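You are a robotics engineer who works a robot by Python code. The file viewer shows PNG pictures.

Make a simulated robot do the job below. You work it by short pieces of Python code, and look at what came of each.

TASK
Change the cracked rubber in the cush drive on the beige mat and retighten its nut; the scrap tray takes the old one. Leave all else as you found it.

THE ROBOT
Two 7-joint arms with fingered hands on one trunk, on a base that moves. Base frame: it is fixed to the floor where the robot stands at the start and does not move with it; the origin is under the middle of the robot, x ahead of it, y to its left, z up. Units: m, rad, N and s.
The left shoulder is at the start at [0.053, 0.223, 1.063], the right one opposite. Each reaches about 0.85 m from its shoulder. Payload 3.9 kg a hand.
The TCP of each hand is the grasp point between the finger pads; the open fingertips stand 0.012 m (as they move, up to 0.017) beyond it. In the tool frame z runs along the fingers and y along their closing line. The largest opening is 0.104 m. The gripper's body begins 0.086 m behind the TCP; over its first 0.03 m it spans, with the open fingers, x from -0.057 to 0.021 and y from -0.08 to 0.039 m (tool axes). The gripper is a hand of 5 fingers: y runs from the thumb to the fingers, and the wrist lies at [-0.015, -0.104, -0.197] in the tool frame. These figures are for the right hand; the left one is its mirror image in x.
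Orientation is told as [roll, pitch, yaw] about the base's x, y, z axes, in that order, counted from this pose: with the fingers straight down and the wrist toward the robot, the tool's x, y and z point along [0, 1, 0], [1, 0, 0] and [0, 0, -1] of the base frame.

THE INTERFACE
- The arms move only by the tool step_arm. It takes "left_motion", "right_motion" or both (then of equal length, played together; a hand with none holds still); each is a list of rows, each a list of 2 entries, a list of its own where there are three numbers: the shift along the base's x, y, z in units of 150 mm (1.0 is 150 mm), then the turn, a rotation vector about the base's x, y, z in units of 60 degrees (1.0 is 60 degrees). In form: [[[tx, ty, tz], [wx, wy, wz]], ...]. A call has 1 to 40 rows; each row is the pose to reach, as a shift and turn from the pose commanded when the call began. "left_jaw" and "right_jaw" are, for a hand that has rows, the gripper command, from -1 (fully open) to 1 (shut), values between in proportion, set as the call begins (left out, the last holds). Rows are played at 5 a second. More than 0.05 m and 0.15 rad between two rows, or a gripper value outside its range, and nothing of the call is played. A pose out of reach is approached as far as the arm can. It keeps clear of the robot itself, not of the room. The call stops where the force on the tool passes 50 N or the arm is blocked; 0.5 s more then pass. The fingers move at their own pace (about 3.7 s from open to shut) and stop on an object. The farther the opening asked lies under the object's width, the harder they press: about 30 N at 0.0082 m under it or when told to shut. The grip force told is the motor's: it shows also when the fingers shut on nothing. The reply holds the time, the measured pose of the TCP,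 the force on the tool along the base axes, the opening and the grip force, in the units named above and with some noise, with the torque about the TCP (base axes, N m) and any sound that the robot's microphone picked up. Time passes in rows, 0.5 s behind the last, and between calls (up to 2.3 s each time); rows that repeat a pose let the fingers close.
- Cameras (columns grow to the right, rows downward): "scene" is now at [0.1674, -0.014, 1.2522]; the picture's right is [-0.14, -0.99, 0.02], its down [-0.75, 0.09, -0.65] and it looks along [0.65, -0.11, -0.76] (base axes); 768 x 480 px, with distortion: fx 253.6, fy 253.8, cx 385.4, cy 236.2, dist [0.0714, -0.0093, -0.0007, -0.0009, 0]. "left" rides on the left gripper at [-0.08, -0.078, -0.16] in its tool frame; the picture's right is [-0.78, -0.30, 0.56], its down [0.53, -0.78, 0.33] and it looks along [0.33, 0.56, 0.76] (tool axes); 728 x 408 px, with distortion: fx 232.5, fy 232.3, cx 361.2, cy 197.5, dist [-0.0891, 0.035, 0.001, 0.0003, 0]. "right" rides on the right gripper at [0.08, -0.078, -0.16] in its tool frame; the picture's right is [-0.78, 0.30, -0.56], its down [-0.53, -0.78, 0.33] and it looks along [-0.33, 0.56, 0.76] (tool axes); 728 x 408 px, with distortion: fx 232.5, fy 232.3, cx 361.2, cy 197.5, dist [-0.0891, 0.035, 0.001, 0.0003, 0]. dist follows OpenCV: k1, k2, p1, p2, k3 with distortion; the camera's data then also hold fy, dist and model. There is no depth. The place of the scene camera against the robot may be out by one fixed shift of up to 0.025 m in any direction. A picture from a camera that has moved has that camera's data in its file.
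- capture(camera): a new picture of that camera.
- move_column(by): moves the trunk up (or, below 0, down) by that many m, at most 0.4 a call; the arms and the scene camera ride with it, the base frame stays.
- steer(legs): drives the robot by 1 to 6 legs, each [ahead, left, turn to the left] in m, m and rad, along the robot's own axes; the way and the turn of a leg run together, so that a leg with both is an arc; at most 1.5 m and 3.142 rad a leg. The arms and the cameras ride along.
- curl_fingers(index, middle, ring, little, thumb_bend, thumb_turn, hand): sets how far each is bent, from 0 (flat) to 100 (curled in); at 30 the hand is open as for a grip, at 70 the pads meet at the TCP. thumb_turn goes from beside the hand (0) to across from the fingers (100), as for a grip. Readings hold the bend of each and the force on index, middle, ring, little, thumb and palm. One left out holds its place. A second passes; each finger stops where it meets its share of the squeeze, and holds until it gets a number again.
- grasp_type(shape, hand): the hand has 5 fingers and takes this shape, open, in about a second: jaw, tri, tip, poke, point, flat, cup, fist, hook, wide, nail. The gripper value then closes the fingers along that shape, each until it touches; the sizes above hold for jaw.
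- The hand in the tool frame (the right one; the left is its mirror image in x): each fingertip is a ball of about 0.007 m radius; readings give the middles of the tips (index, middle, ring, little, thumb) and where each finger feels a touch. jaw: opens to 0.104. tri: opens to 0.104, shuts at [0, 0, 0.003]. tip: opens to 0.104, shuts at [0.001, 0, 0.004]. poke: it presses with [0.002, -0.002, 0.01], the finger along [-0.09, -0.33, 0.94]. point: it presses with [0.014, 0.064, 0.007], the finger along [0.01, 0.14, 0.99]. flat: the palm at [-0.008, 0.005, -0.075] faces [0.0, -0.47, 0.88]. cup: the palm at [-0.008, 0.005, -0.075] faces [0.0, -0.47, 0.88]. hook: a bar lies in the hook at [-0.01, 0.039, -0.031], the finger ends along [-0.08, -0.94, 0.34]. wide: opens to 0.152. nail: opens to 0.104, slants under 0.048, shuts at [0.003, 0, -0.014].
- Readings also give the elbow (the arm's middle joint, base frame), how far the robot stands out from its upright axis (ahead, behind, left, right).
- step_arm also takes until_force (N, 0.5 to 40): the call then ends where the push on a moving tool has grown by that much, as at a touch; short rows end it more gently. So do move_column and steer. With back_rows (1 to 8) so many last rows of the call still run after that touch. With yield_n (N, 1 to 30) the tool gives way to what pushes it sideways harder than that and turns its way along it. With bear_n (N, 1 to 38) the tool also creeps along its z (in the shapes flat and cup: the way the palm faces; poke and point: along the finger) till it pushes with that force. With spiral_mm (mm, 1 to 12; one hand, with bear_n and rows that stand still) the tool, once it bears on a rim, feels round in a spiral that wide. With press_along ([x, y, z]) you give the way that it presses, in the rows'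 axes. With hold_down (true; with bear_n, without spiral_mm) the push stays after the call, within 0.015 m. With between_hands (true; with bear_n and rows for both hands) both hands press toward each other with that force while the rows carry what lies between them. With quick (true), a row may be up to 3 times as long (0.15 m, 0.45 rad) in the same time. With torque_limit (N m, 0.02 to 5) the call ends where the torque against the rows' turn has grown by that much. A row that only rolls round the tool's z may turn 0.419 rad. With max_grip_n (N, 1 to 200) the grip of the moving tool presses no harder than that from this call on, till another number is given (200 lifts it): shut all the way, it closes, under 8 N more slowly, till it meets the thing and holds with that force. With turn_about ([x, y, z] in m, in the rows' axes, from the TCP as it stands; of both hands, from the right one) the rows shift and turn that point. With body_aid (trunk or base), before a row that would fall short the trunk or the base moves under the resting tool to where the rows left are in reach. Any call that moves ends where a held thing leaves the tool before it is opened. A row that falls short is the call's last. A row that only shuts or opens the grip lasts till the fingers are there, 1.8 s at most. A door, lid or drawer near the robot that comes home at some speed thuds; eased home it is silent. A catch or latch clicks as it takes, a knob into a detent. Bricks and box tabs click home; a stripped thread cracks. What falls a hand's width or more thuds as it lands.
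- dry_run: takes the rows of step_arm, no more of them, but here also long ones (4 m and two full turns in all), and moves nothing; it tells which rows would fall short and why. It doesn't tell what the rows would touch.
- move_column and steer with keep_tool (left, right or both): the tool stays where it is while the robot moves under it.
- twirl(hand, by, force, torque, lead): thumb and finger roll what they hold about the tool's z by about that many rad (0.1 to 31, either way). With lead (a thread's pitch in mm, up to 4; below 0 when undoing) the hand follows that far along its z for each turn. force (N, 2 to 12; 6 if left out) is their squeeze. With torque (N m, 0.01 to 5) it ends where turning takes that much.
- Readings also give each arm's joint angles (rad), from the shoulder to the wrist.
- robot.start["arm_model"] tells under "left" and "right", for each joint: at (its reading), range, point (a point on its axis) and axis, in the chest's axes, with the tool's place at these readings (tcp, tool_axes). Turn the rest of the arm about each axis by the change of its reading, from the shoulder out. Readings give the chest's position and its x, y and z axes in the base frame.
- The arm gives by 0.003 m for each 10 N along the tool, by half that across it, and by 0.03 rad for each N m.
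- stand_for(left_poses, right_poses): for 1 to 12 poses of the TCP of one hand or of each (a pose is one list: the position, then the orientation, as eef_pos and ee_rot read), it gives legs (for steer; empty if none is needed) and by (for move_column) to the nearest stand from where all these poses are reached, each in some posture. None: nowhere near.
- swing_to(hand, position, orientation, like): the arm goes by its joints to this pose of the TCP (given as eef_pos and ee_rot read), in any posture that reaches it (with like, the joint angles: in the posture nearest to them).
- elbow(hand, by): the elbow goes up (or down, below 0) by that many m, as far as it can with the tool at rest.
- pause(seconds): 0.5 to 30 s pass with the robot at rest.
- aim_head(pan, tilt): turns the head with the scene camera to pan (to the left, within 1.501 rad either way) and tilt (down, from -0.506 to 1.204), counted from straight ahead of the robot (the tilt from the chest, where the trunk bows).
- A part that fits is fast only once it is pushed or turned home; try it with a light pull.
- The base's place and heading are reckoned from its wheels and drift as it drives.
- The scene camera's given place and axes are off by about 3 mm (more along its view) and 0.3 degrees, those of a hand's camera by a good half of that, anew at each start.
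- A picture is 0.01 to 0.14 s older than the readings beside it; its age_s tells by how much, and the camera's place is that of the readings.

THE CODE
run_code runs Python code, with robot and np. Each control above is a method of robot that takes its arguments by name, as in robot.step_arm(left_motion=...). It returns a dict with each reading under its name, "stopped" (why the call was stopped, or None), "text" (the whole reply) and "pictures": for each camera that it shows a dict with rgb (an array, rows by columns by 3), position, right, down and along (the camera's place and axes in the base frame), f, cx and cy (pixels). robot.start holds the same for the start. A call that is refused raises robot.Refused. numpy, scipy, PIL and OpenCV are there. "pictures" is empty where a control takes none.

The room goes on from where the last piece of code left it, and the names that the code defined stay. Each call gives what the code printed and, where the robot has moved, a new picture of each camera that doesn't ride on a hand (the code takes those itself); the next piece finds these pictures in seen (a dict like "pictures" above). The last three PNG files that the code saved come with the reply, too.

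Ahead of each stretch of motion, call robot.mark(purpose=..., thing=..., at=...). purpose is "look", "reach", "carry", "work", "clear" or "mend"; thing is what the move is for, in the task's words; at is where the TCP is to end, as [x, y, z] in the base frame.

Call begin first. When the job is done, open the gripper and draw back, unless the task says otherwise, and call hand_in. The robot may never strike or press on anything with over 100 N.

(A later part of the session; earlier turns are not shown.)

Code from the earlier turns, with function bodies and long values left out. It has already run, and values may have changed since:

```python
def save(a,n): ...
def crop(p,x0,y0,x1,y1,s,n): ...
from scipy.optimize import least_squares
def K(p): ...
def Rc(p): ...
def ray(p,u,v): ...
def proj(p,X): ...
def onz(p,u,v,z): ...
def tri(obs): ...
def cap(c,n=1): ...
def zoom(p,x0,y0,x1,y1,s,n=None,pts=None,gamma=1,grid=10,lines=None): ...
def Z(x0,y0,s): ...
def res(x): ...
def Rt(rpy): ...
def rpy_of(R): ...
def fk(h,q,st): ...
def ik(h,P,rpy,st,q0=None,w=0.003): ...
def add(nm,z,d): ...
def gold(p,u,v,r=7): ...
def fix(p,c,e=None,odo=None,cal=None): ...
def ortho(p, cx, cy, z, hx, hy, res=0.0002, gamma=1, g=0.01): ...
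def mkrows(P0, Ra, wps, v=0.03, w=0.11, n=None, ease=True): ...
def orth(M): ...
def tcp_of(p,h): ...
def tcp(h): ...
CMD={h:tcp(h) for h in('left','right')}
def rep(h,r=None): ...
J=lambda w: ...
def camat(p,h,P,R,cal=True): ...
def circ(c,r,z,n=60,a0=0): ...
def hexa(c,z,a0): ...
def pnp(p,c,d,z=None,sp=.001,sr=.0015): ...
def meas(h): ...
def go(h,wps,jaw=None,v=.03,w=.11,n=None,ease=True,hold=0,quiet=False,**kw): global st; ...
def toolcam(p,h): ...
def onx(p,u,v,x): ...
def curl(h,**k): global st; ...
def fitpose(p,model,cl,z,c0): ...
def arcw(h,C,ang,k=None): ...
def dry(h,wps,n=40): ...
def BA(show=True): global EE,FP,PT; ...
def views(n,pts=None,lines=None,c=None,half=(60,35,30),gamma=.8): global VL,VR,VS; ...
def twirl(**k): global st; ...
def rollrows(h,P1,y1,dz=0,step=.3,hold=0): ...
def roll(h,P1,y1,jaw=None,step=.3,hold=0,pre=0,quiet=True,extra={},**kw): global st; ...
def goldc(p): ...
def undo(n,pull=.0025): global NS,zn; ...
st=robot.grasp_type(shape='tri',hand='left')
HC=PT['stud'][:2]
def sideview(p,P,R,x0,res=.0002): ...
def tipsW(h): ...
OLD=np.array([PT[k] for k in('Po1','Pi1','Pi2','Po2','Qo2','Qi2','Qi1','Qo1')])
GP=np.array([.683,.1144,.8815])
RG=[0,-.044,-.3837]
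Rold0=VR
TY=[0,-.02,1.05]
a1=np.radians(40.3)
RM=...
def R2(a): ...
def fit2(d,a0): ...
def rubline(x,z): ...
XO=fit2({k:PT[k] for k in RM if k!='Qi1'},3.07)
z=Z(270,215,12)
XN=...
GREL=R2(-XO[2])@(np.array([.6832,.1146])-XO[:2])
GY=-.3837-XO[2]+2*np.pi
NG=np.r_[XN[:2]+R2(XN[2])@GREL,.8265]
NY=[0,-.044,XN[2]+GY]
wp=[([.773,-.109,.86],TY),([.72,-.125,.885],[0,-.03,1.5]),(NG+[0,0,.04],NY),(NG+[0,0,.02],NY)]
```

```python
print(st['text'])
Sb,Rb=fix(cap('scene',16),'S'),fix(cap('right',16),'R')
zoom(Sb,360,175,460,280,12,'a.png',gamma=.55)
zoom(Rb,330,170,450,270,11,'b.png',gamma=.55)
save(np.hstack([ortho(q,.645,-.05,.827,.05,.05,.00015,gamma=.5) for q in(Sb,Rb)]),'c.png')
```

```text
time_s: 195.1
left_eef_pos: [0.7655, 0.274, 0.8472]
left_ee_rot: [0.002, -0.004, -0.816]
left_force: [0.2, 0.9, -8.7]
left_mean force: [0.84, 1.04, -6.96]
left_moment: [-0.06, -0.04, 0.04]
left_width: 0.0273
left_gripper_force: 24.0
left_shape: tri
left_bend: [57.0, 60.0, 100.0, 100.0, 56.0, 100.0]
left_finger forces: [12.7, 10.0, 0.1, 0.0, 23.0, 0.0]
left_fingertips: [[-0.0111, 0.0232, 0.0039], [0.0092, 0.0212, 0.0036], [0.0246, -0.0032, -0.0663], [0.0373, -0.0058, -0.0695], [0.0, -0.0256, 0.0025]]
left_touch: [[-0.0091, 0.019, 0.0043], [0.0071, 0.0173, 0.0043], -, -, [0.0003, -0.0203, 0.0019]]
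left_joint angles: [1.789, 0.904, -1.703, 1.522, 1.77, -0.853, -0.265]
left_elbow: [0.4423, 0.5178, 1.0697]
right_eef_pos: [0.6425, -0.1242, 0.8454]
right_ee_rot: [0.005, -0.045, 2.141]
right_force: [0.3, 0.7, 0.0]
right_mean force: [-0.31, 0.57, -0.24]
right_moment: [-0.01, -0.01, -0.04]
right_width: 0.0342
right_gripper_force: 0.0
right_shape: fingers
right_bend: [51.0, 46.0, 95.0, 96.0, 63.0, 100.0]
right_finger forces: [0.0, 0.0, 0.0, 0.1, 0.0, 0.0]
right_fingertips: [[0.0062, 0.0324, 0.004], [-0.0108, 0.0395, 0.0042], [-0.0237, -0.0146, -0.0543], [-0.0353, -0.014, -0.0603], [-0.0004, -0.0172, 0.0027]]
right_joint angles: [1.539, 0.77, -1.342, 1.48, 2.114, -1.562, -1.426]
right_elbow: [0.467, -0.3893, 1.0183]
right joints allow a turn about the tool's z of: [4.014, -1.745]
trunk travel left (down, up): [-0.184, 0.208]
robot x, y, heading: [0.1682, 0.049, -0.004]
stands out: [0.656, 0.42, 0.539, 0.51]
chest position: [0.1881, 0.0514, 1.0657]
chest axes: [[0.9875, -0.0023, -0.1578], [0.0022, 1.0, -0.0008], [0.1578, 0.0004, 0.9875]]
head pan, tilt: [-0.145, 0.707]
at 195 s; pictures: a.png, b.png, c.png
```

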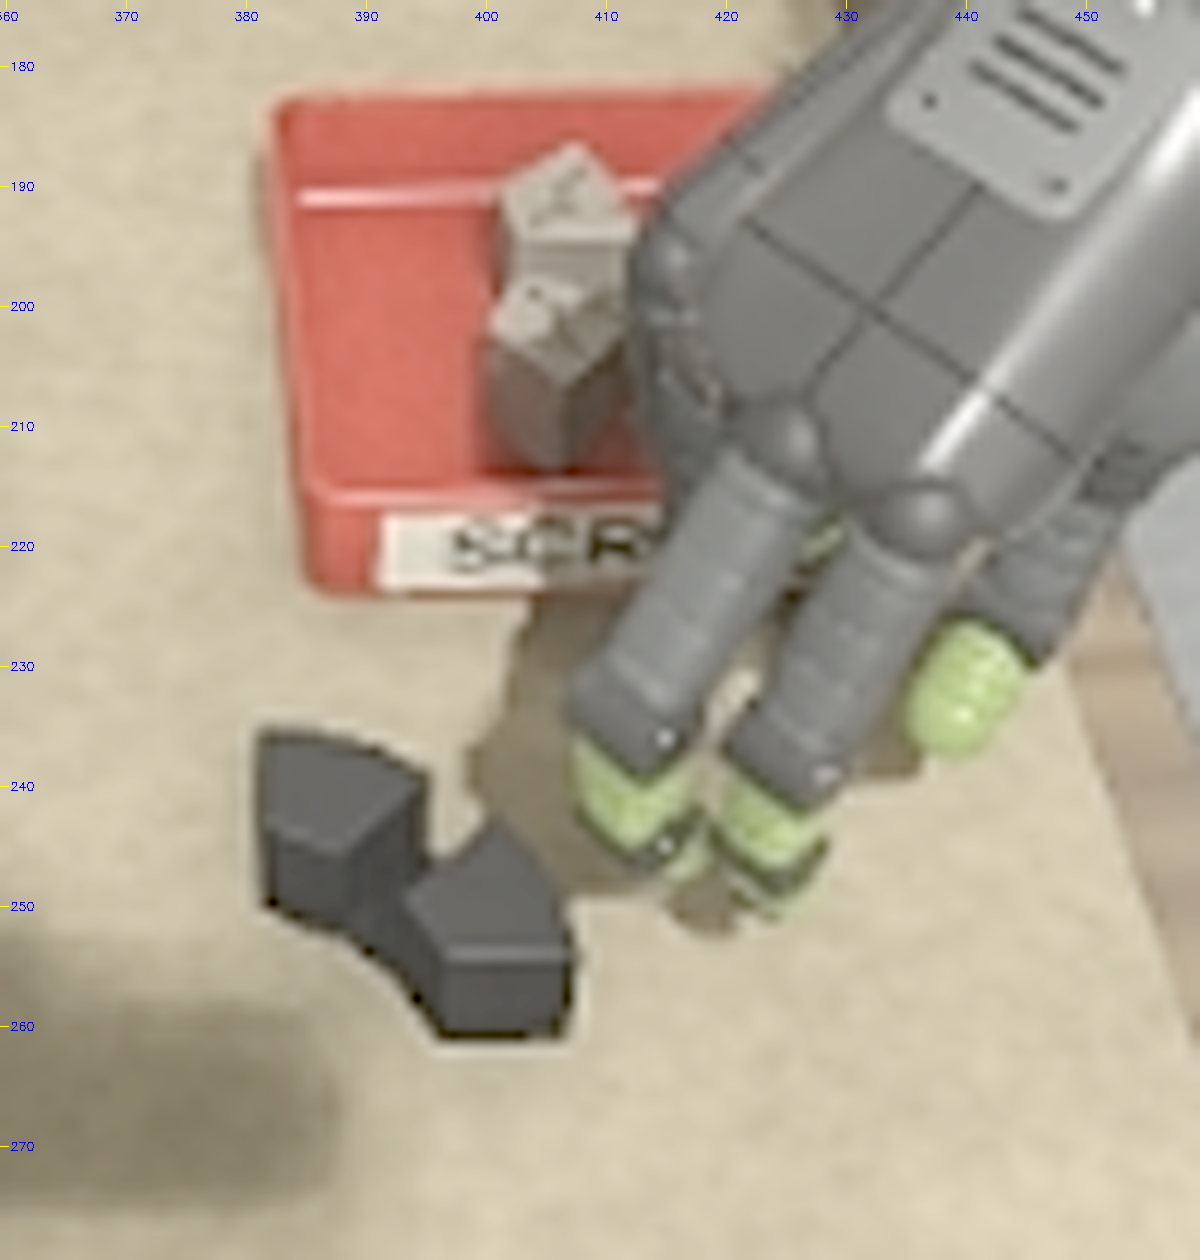

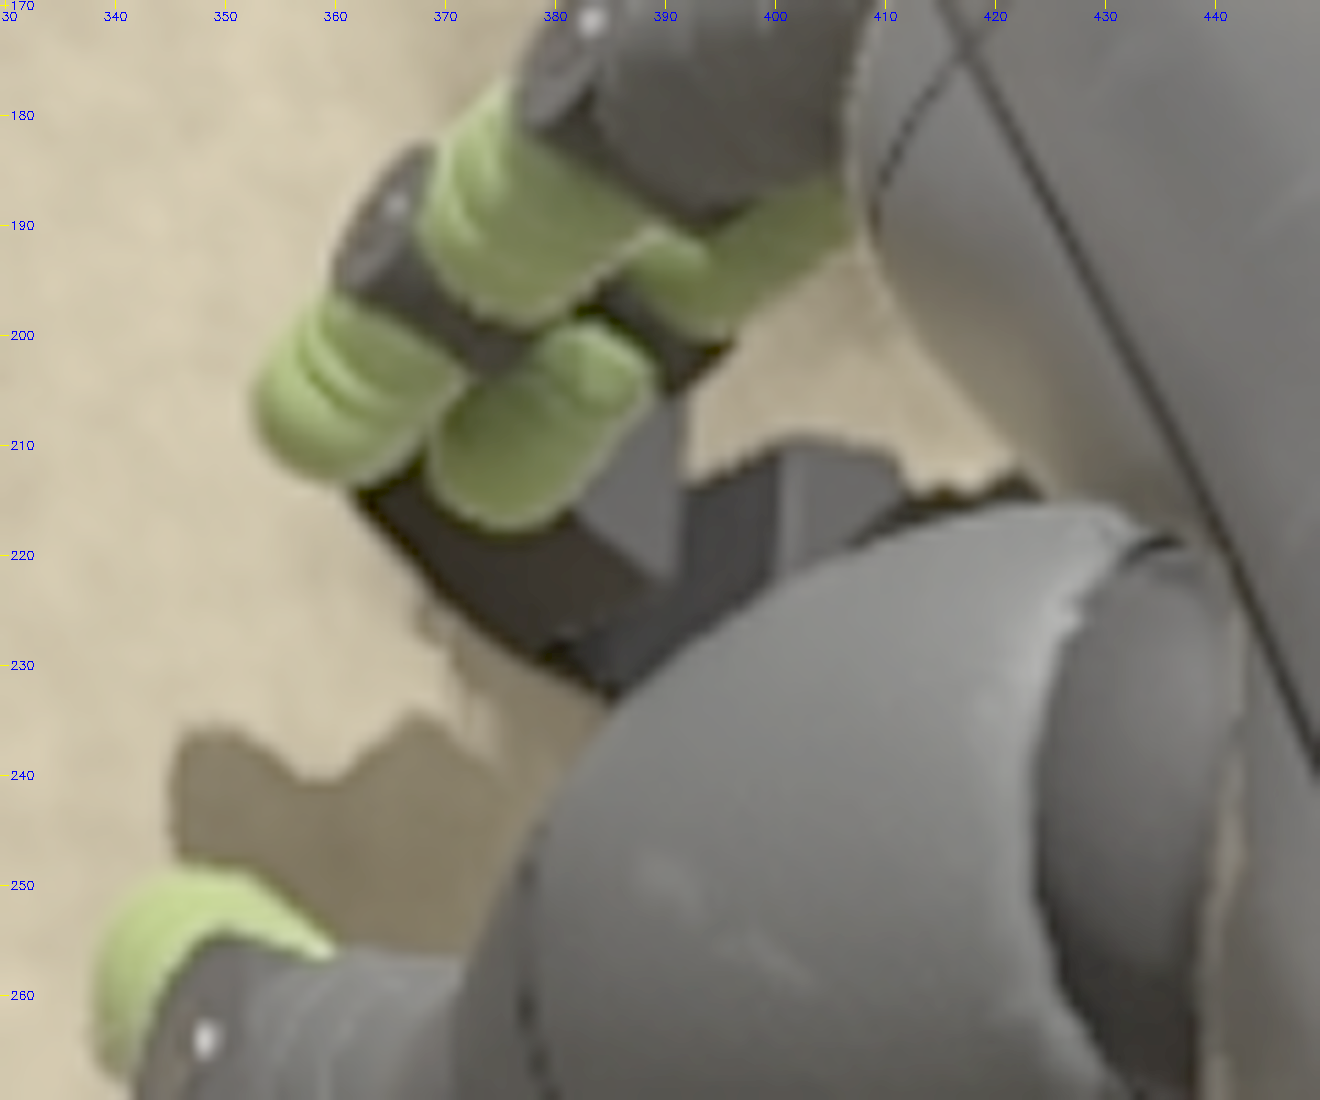

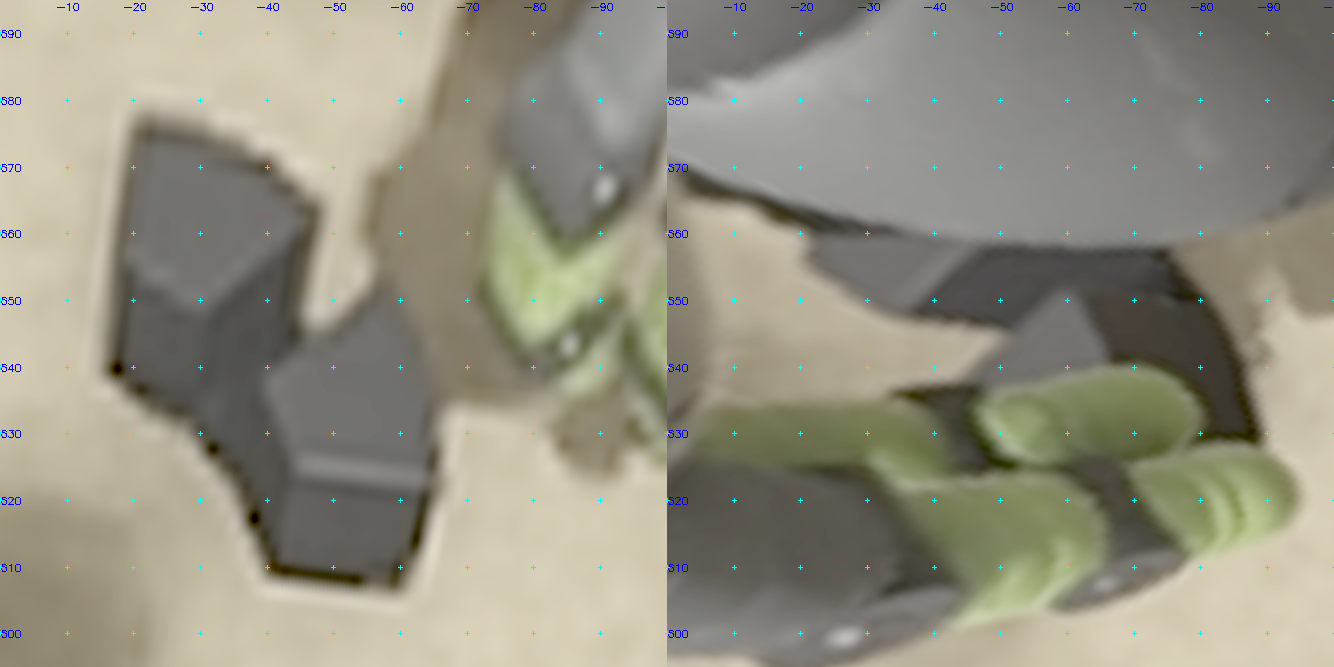

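```python
z=Z(360,175,12)
XN=fit2({k:onz(Sb,*z(*v),.827) for k,v in {'Qo1':(257,730),'Qi1':(260,828),'Qi2':(335,853),'Qo2':(428,772),'Pi2':(405,897),'Po2':(497,820),'Pi1':(443,953),'Po1':(577,953)}.items()},-.88);XN[1]-=.0015
NG=np.r_[XN[:2]+R2(XN[2])@GREL,.8265];NY=[0,-.044,XN[2]+GY];print(NG,NY)
CMD['right']=(np.array([.6433,-.1241,.846]),Rt([.004,-.046,2.1403]))
robot.mark(purpose='reach',thing='new rubber',at=list(map(float,NG)))
go('right',[((NG+CMD['right'][0])/2+[0,0,.014],[0,-.044,(NY[2]+2.14)/2]),(NG+[0,0,.017],NY)],v=.02,hold=1)
Rc_=cap('right',10);P,R=meas('right')
save(np.hstack([ortho(q,.648,-.045,.827,.04,.04,.00012,gamma=.5) for q in(fix(cap('scene',10),'S'),camat(Rc_,'right',P,R))]),'c.png')
zoom(camat(Rc_,'right',P,R),290,180,410,290,10,'b.png',gamma=.55,lines=rubline(XN,.827),pts=tipsW('right'))
```

```text
[ 0.6229 -0.0103] -50.019851694642995 [ 1.3  0.2  0.1  0.4 -0.9 -0.4 -0.2 -1.1 -0.1  1.5  1.8  0.4 -1.7  0.1 -0.3 -1.1]
[ 0.6483 -0.0585  0.8265] [0, -0.044, np.float64(1.955422647989741)]
t 196.7 STOP None
  right tcp [ 0.6486 -0.0582  0.8444] [ 0.0063 -0.0387  1.9542] read [0.6475, -0.058, 0.8446] [0.005, -0.039, 1.955] cmd [ 0.6483 -0.0585  0.8435] [ 0.     -0.044   1.9554]
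  F [-0.4, -0.2, -0.6] M [0.0, 0.0, 0.0] w 0.0342 g 0.2 ff [0.0, 0.0, 0.0, 0.0, 0.0, 0.1]
   left_touch [[-0.0085, 0.0186, 0.0046], [0.0072, 0.0173, 0.0041], None, None, [0.0006, -0.0213, 0.003]]
   right joints allow a turn about the tool's z of [3.665, -2.094]
at 197 s; pictures: scene, c.png, b.png
```

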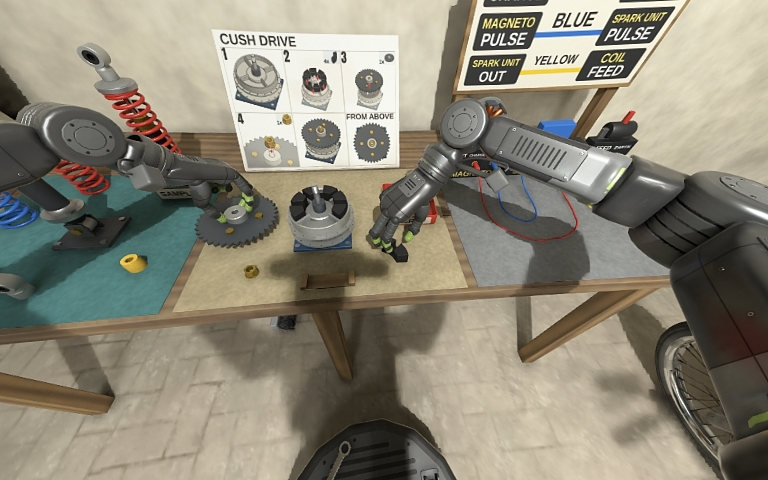

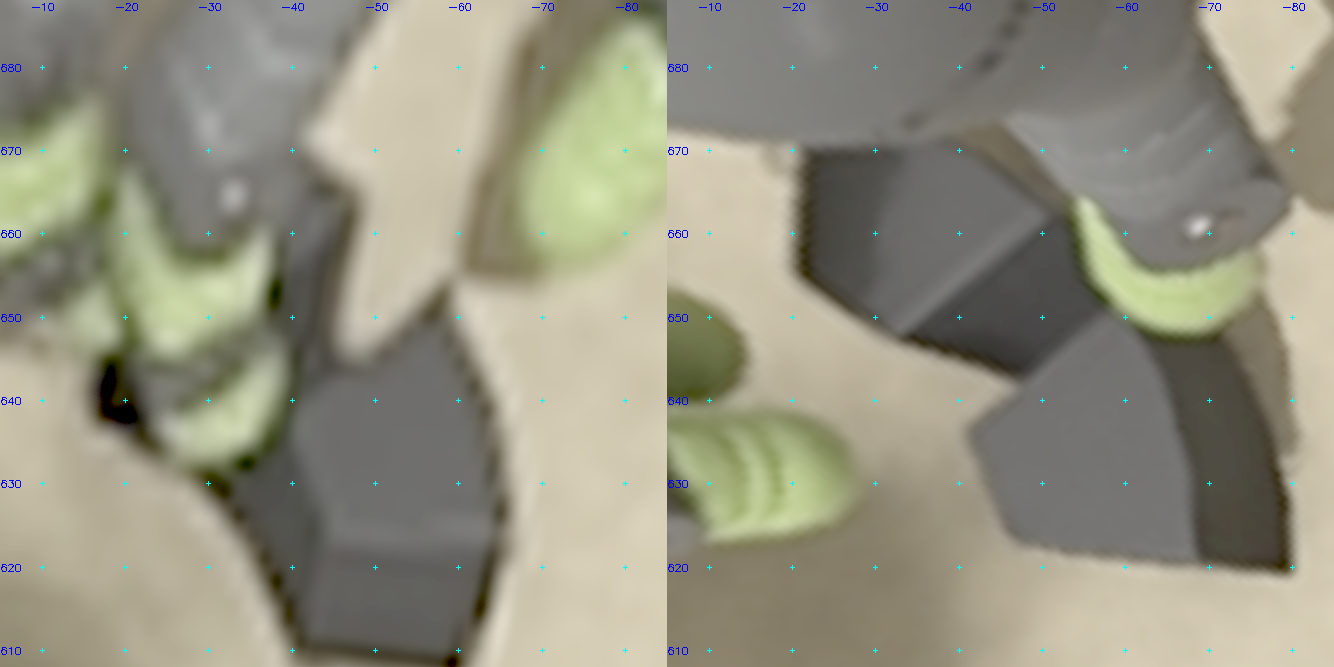

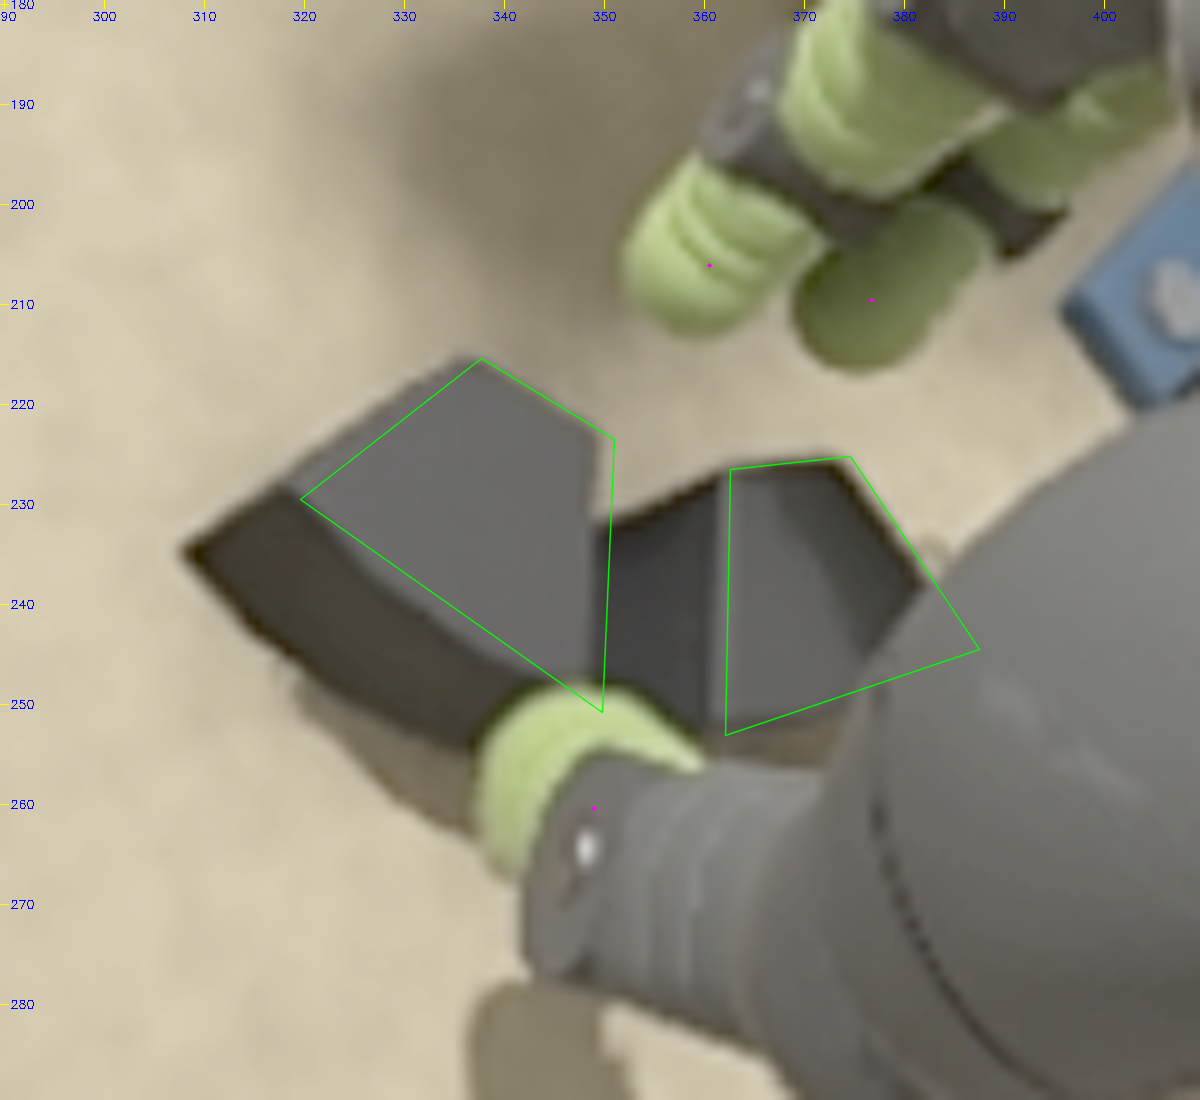

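```python
NG=NG+Rt(NY)@[.0023,-.0025,0];NG[2]=.8255;NY=[-.005,-.049,NY[2]]
go('right',[(NG+[0,0,.01],NY),(NG,NY)],v=.006,until_force=4)
Rn0=cap('right',6)
curl('right',index=58.5,middle=53,thumb_bend=72)
Rn1=cap('right',6)
save(np.hstack([zoom(q,315,190,395,265,6,gamma=.55) for q in(Rold0,Rn0,Rn1)]),'a.png')
```

```text
t 197.8 STOP None
  right tcp [ 0.6467 -0.0618  0.8272] [ 0.0027 -0.048   1.9568] read [0.6465, -0.0615, 0.8258] [0.002, -0.048, 1.955] cmd [ 0.6471 -0.0617  0.8255] [-0.005  -0.049   1.9554]
  F [0.2, 0.5, 0.8] M [-0.01, -0.01, 0.02] w 0.0342 g 0.1 ff [0.0, 0.0, 0.0, 0.0, 0.0, 0.0]
   left_touch [[-0.0089, 0.0188, 0.0042], [0.0069, 0.0162, 0.0033], None, None, [0.0004, -0.0213, 0.003]]
   right joints allow a turn about the tool's z of [3.665, -2.094]
t 199.1 STOP None
  right tcp [ 0.6466 -0.0621  0.8276] [ 0.0026 -0.0479  1.9571] read [0.6464, -0.0618, 0.8262] [0.002, -0.048, 1.955] cmd [ 0.6471 -0.0617  0.8255] [-0.005  -0.049   1.9554]
  F [-0.5, -1.8, 1.2] M [0.01, 0.02, -0.01] w 0.0211 g 5.8 ff [3.3, 2.6, 0.1, 0.0, 6.8, 0.0]
   left_mean force [0.12, 0.73, -7.24]
   left_touch [[-0.0091, 0.0192, 0.0033], [0.0071, 0.0171, 0.0036], None, None, [0.0003, -0.0207, 0.003]]
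   right_mean force [0.27, -0.37, 0.61]
   right_touch [[0.0072, 0.0233, 0.0043], [-0.0146, 0.028, 0.004], None, None, [0.0009, -0.0009, 0.0026]]
  tips [[0.0058, 0.0289, 0.0052], [-0.0112, 0.0326, 0.0037], [-0.0237, -0.0146, -0.0543], [-0.0353, -0.014, -0.0603], [0.0015, -0.0066, 0.003]] [53.0, 50.0, 95.0, 96.0, 72.0, 100.0]
at 199 s; pictures: scene, a.png
```

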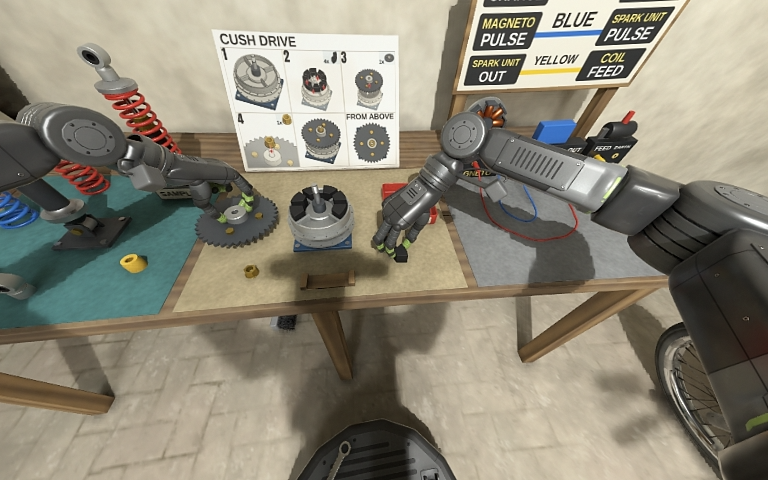

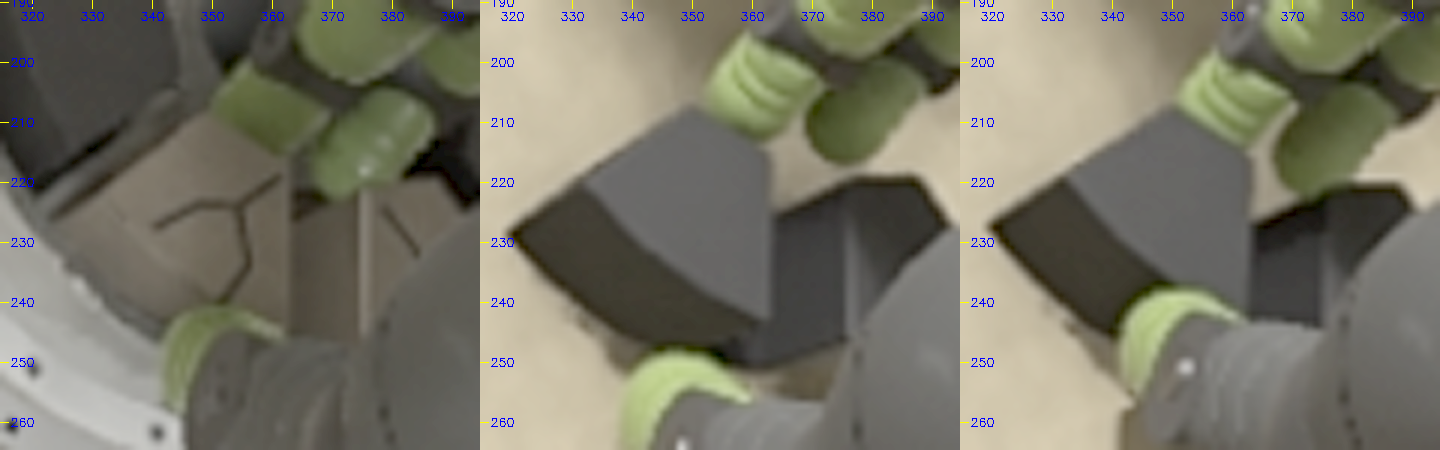

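```python
Sp=cap('scene',10);Lp=cap('left',10)
robot.mark(purpose='carry',thing='new rubber into the pocket',at=[.682,.113,.8815])
RG=[0,-.046,-.33]
wp=[([.647,-.0617,.845],NY),([.648,-.05,.885],[0,-.047,1.7]),([.655,.01,.93],[0,-.046,.9]),([.666,.09,.936],[0,-.046,-.1]),([.676,.111,.924],RG),([.680,.112,.91],RG)]
go('right',wp[:1],n=3,quiet=True);print(st['right_finger forces'])
if st['right_gripper_force']>3 and 'every row' in dry('right',wp[1:],25):
    go('right',wp[1:],v=.02,w=.115,hold=2)
views('a.png',pts=np.vstack([OLD]),c=[.695,.103,.895],half=(70,65,35))
Rn2=VR;zoom(VR,270,160,430,310,8,'b.png',gamma=.55)
q=dict(FP['S30']);q['rgb']=Sp['rgb'];q2=dict(FP['L30']);q2['rgb']=Lp['rgb']
save(np.hstack([ortho(p,.72,.1,.872,.06,.06,.00017,gamma=.8) for p in(fix(Sp,'S'),q2)]),'c.png')
```

```text
[3.3, 2.8, 0.0, 0.1, 6.5, 0.0]
every row is in reach
right fingertips at the last pose, as now bent (base frame): [[0.709, 0.108, 0.906], [0.708, 0.091, 0.907], [0.655, 0.095, 0.963], [0.654, 0.084, 0.97], [0.673, 0.114, 0.907]]
t 205.9 STOP None
  right tcp [0.6806 0.1138 0.9101] [-0.0038 -0.0442 -0.3279] read [0.68, 0.1139, 0.9106] [-0.003, -0.044, -0.329] cmd [0.68  0.112 0.91 ] [-0.    -0.046 -0.33 ]
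  F [0.4, 0.9, -0.2] M [0.03, -0.04, 0.02] w 0.0211 g 6.0 ff [3.3, 2.8, 0.0, 0.1, 6.4, 0.0]
   left_mean force [-0.59, 0.35, -7.39]
   left_touch [[-0.0089, 0.0188, 0.004], [0.0069, 0.0169, 0.0043], None, None, [-0.0012, -0.0209, 0.0026]]
   right_mean force [-0.03, -0.16, -0.5]
   right_touch [[0.0059, 0.0244, 0.0042], [-0.014, 0.028, 0.0045], None, None, [-0.0001, -0.0011, 0.0033]]
   right joints allow a turn about the tool's z of [1.222, -3.316]
at 206 s; pictures: scene, a.png, b.png, c.png
```

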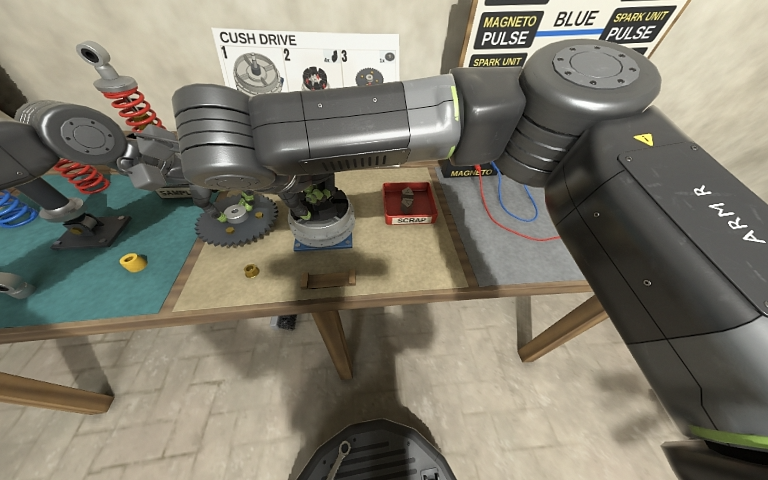

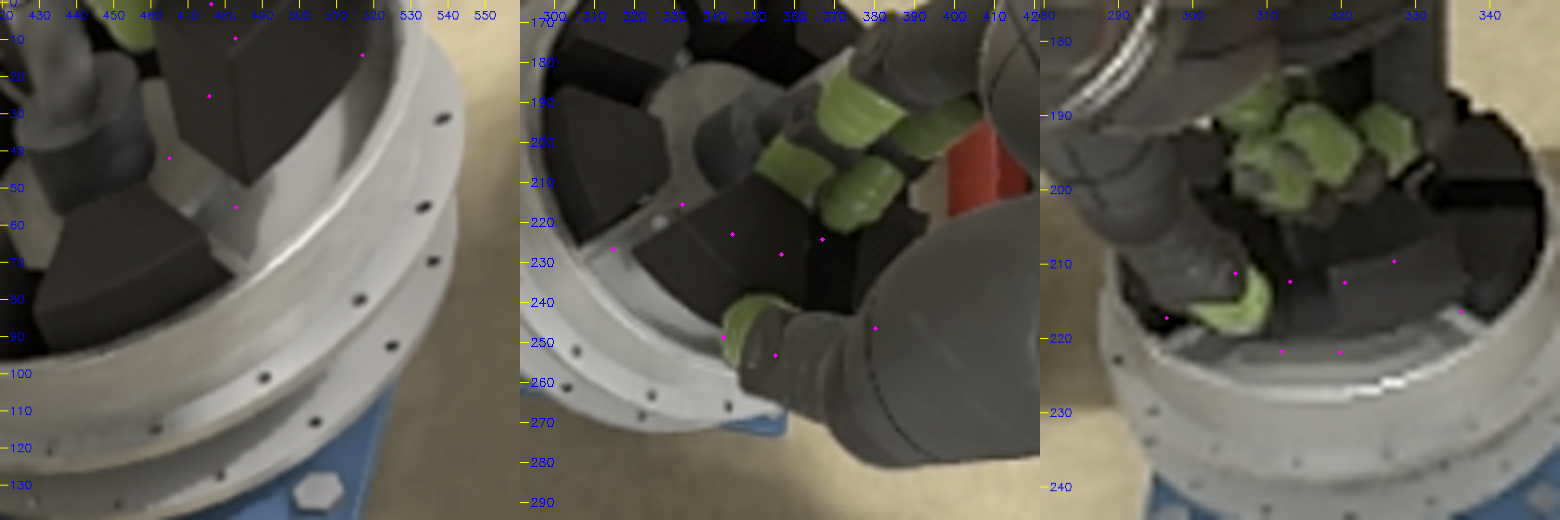

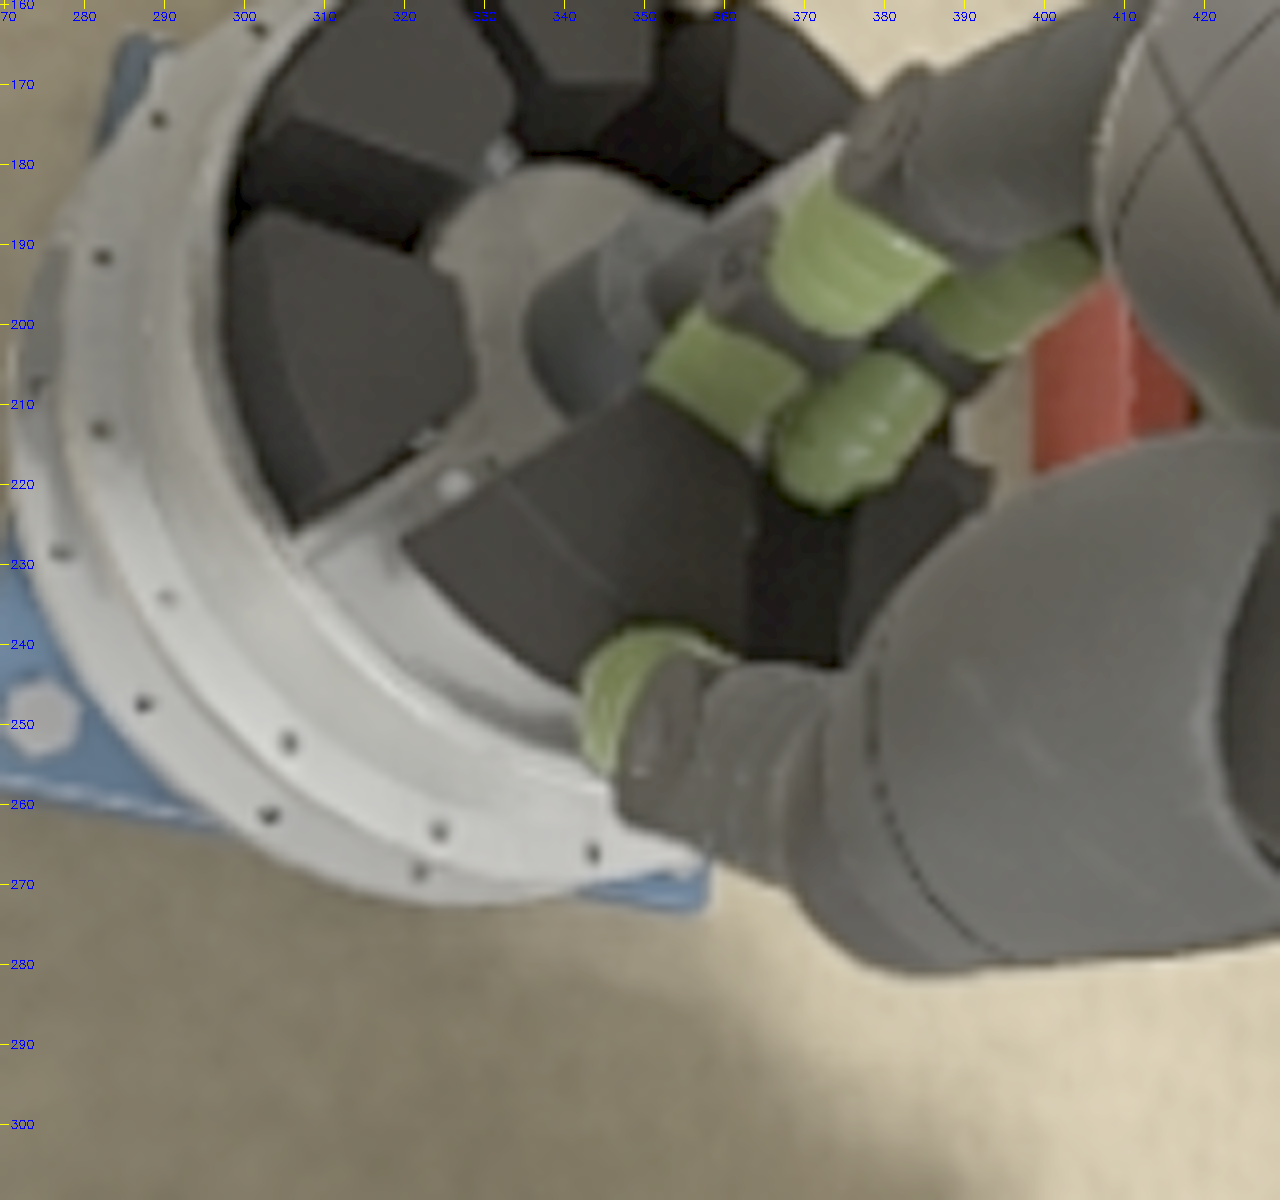

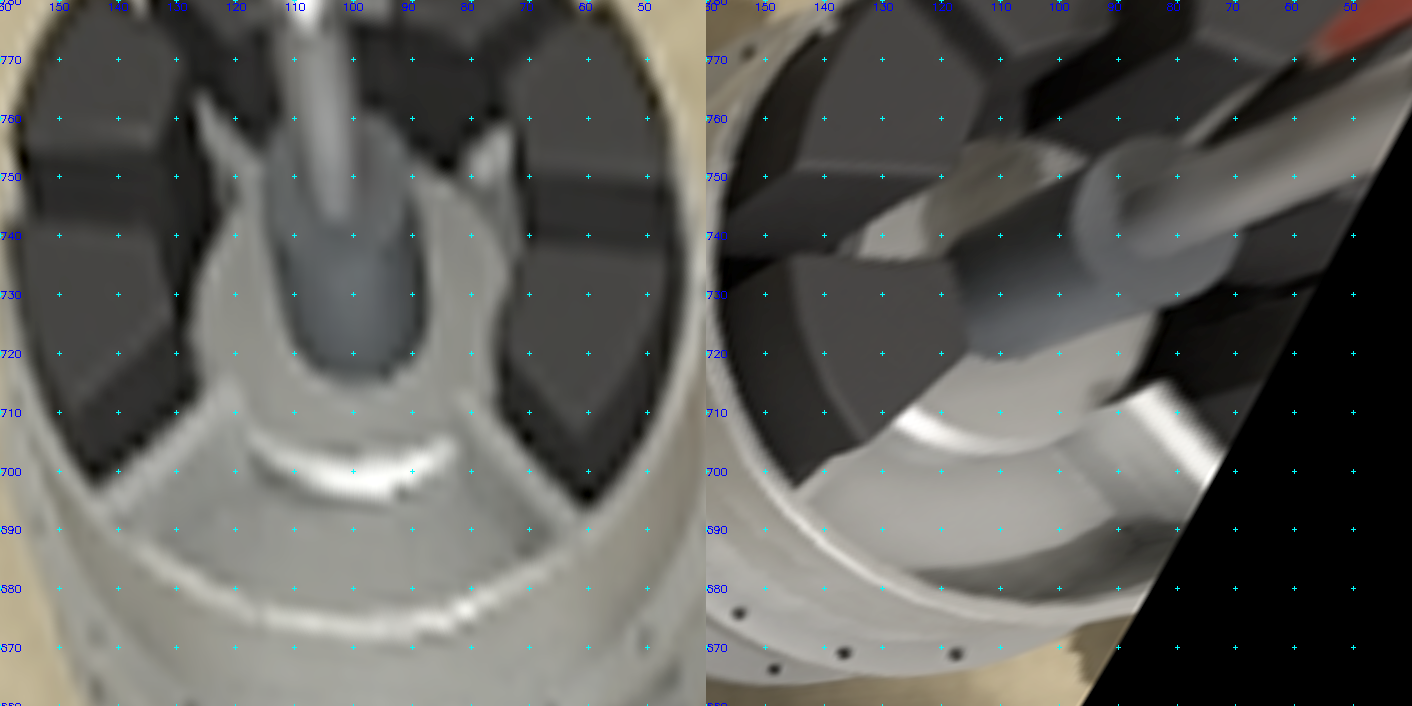

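```python
z6=Z(315,190,6);z10=Z(290,180,10);z8=Z(270,160,8)
Po,Ro=np.array([.6828,.1148,.8822]),Rt([0.0005,-.0437,-.3845])
po=camat(Rold0,'right',Po,Ro)
Xo=fit2({k:onz(po,*z10(*v),.8822) for k,v in {'Pi2':(735,368),'Pi1':(597,282),'Po1':(422,428),'Qi2':(857,408),'Qi1':(983,393)}.items()},3.07)
Pn,Rn_=meas('right');pn=camat(Rn2,'right',Pn,Rn_);ztop=Pn[2]+.0005
Xn=fit2({k:onz(pn,*z6(v[0]-960,v[1]),ztop) for k,v in {'Pi2':(1254,155),'Pi1':(1175,103),'Po1':(1066,176),'Qi2':(1331,187),'Qi1':(1402,184)}.items()},3.07)
print(Pn,rpy_of(Rn_))
# hub features for registration: flange holes seen in both pictures
ha=[z10(*v) for v in[(131,530),(306,708),(511,820)]];hb=[z8(*v) for v in[(167,597),(289,743),(440,832)]]
ha2=[z10(*v) for v in[(90,667),(268,809),(463,873)]];hb2=[z8(*v) for v in[(143,703),(269,816),(420,871)]]
for zz in(.84,.85):print(zz,[np.round((onz(po,*a,zz)-onz(pn,*b,zz))*1000,1) for a,b in zip(ha,hb)],[round(np.linalg.norm(onz(po,*a,zz)[:2]-HC),4) for a in ha])
for zz in(.82,.83):print(zz,[np.round((onz(po,*a,zz)-onz(pn,*b,zz))*1000,1) for a,b in zip(ha2,hb2)],[round(np.linalg.norm(onz(po,*a,zz)[:2]-HC),4) for a in ha2])
q2=dict(FP['L30']);q2['rgb']=VL['rgb']
zoom(q2,440,0,540,90,12,'a.png',gamma=.55,lines=rubline(Xn,ztop-.024))
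zoom(pn,300,190,400,270,12,'b.png',gamma=.45,lines=rubline(Xn,ztop)+rubline(Xn,ztop-.024)[:1])
zoom(VS,290,185,350,235,20,'c.png',gamma=.45,lines=rubline(Xn,ztop-.024))
```

```text
[0.735  0.0989] 176.1293681789831 [-0.2 -0.4 -0.  -0.5 -0.   0.1  0.4 -0.1 -0.1  0.8]
[0.7333 0.0985] 175.62965628974877 [-0.5 -0.6  0.4 -0.5 -0.3  0.3  0.3  0.5  0.   0.2]
[0.6803 0.1139 0.9104] [-0.0034 -0.0441 -0.3284]
0.84 [array([-0.8, -1.9,  0. ]), array([ 0.5, -1.6,  0. ]), array([ 0.2, -1.4,  0. ])] [np.float64(0.0596), np.float64(0.0598), np.float64(0.0622)]
0.85 [array([-0.8, -1.2,  0. ]), array([ 0.5, -0.8,  0. ]), array([ 0.3, -0.4,  0. ])] [np.float64(0.0645), np.float64(0.0641), np.float64(0.0648)]
0.82 [array([-0.1, -1.2,  0. ]), array([ 0.2, -1.2,  0. ]), array([-0.1, -0.1,  0. ])] [np.float64(0.0621), np.float64(0.0628), np.float64(0.0638)]
0.83 [array([-0. , -0.6,  0. ]), array([ 0.3, -0.5,  0. ]), array([0.1, 0.6, 0. ])] [np.float64(0.0664), np.float64(0.0662), np.float64(0.0657)]
at 206 s; pictures: a.png, b.png, c.png
```

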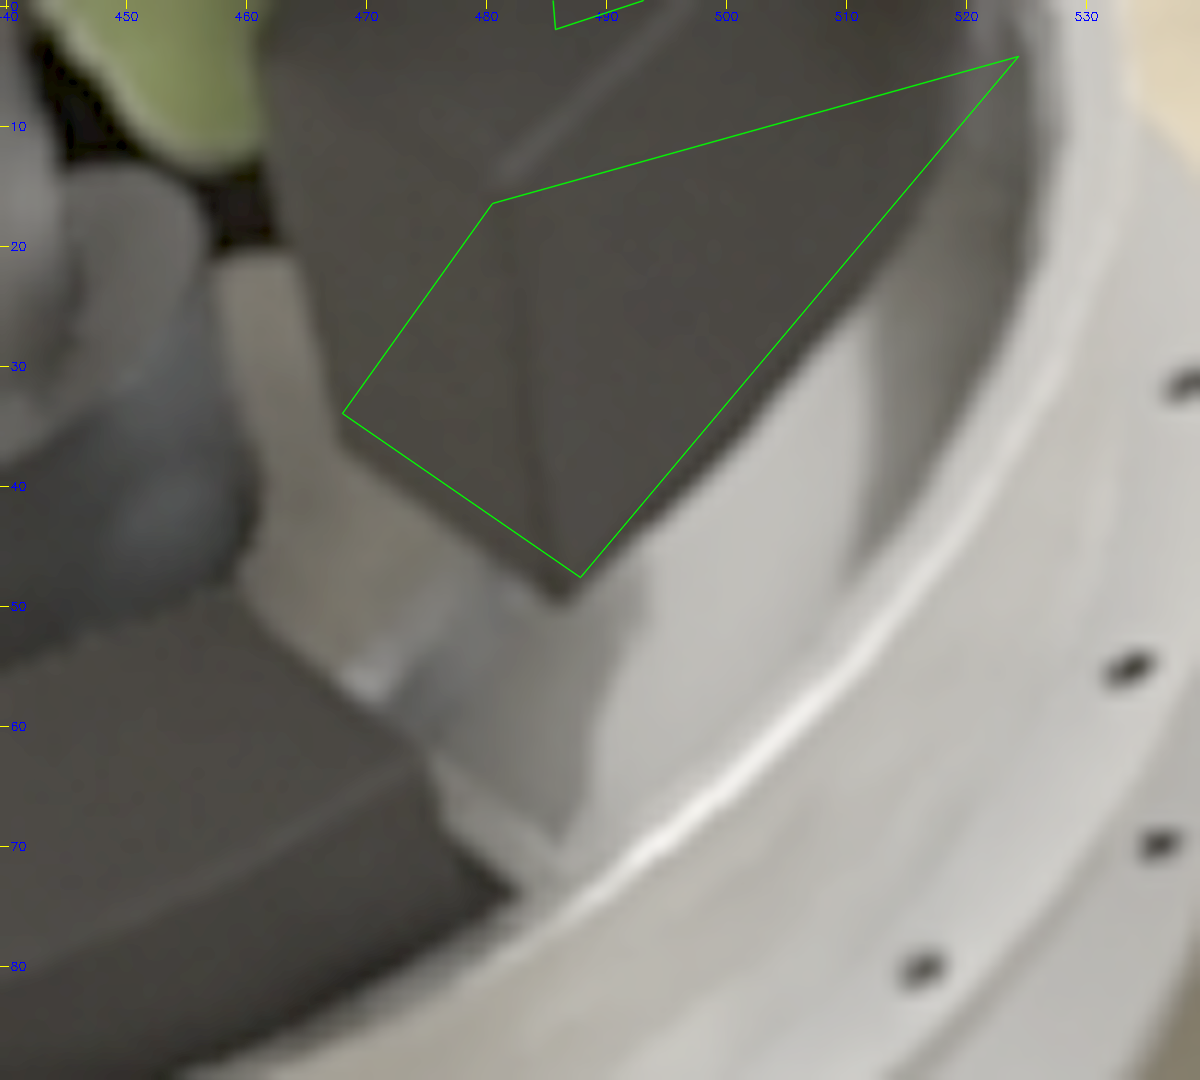

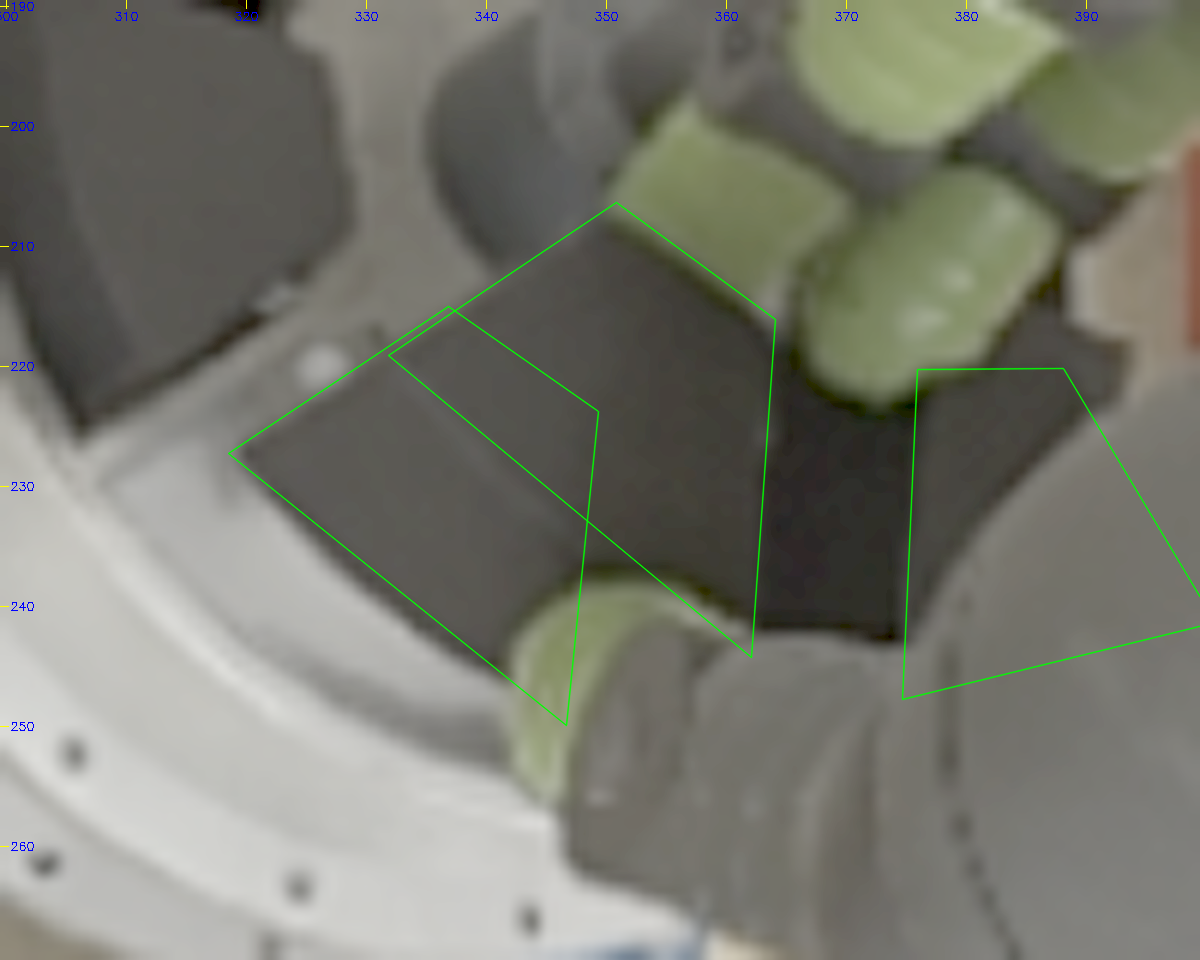

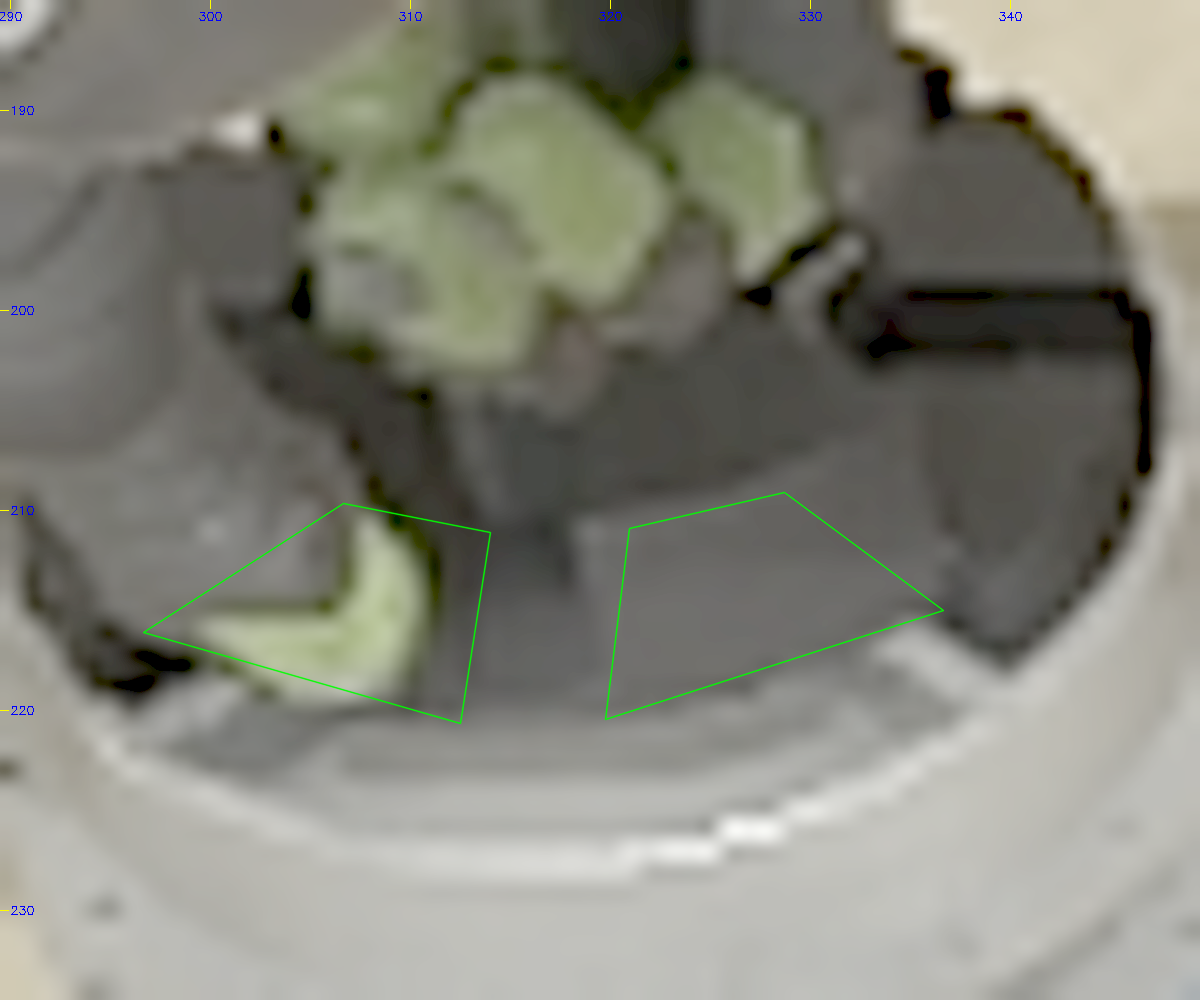

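```python
import inspect,time
views('a.png',lines=[OLD,OLD-[0,0,.0102]],c=[.695,.105,.885],half=(80,70,30))
save(np.vstack([VL['rgb'],VR['rgb']]),'b.png')
print(list(st.keys()))
```

```text
['stopped', 'text', 'time_s', 'left_eef_pos', 'left_ee_rot', 'left_force', 'left_mean force', 'left_moment', 'left_width', 'left_gripper_force', 'left_shape', 'left_bend', 'left_finger forces', 'left_fingertips', 'left_touch', 'left_joint angles', 'left_elbow', 'right_eef_pos', 'right_ee_rot', 'right_force', 'right_mean force', 'right_moment', 'right_width', 'right_gripper_force', 'right_shape', 'right_bend', 'right_finger forces', 'right_fingertips', 'right_touch', 'right_joint angles', 'right_elbow', "right joints allow a turn about the tool's z of", 'trunk travel left (down, up)', 'robot x, y, heading', 'stands out', 'chest position', 'chest axes', 'head pan, tilt', 'pictures']
at 206 s; pictures: a.png, b.png
```

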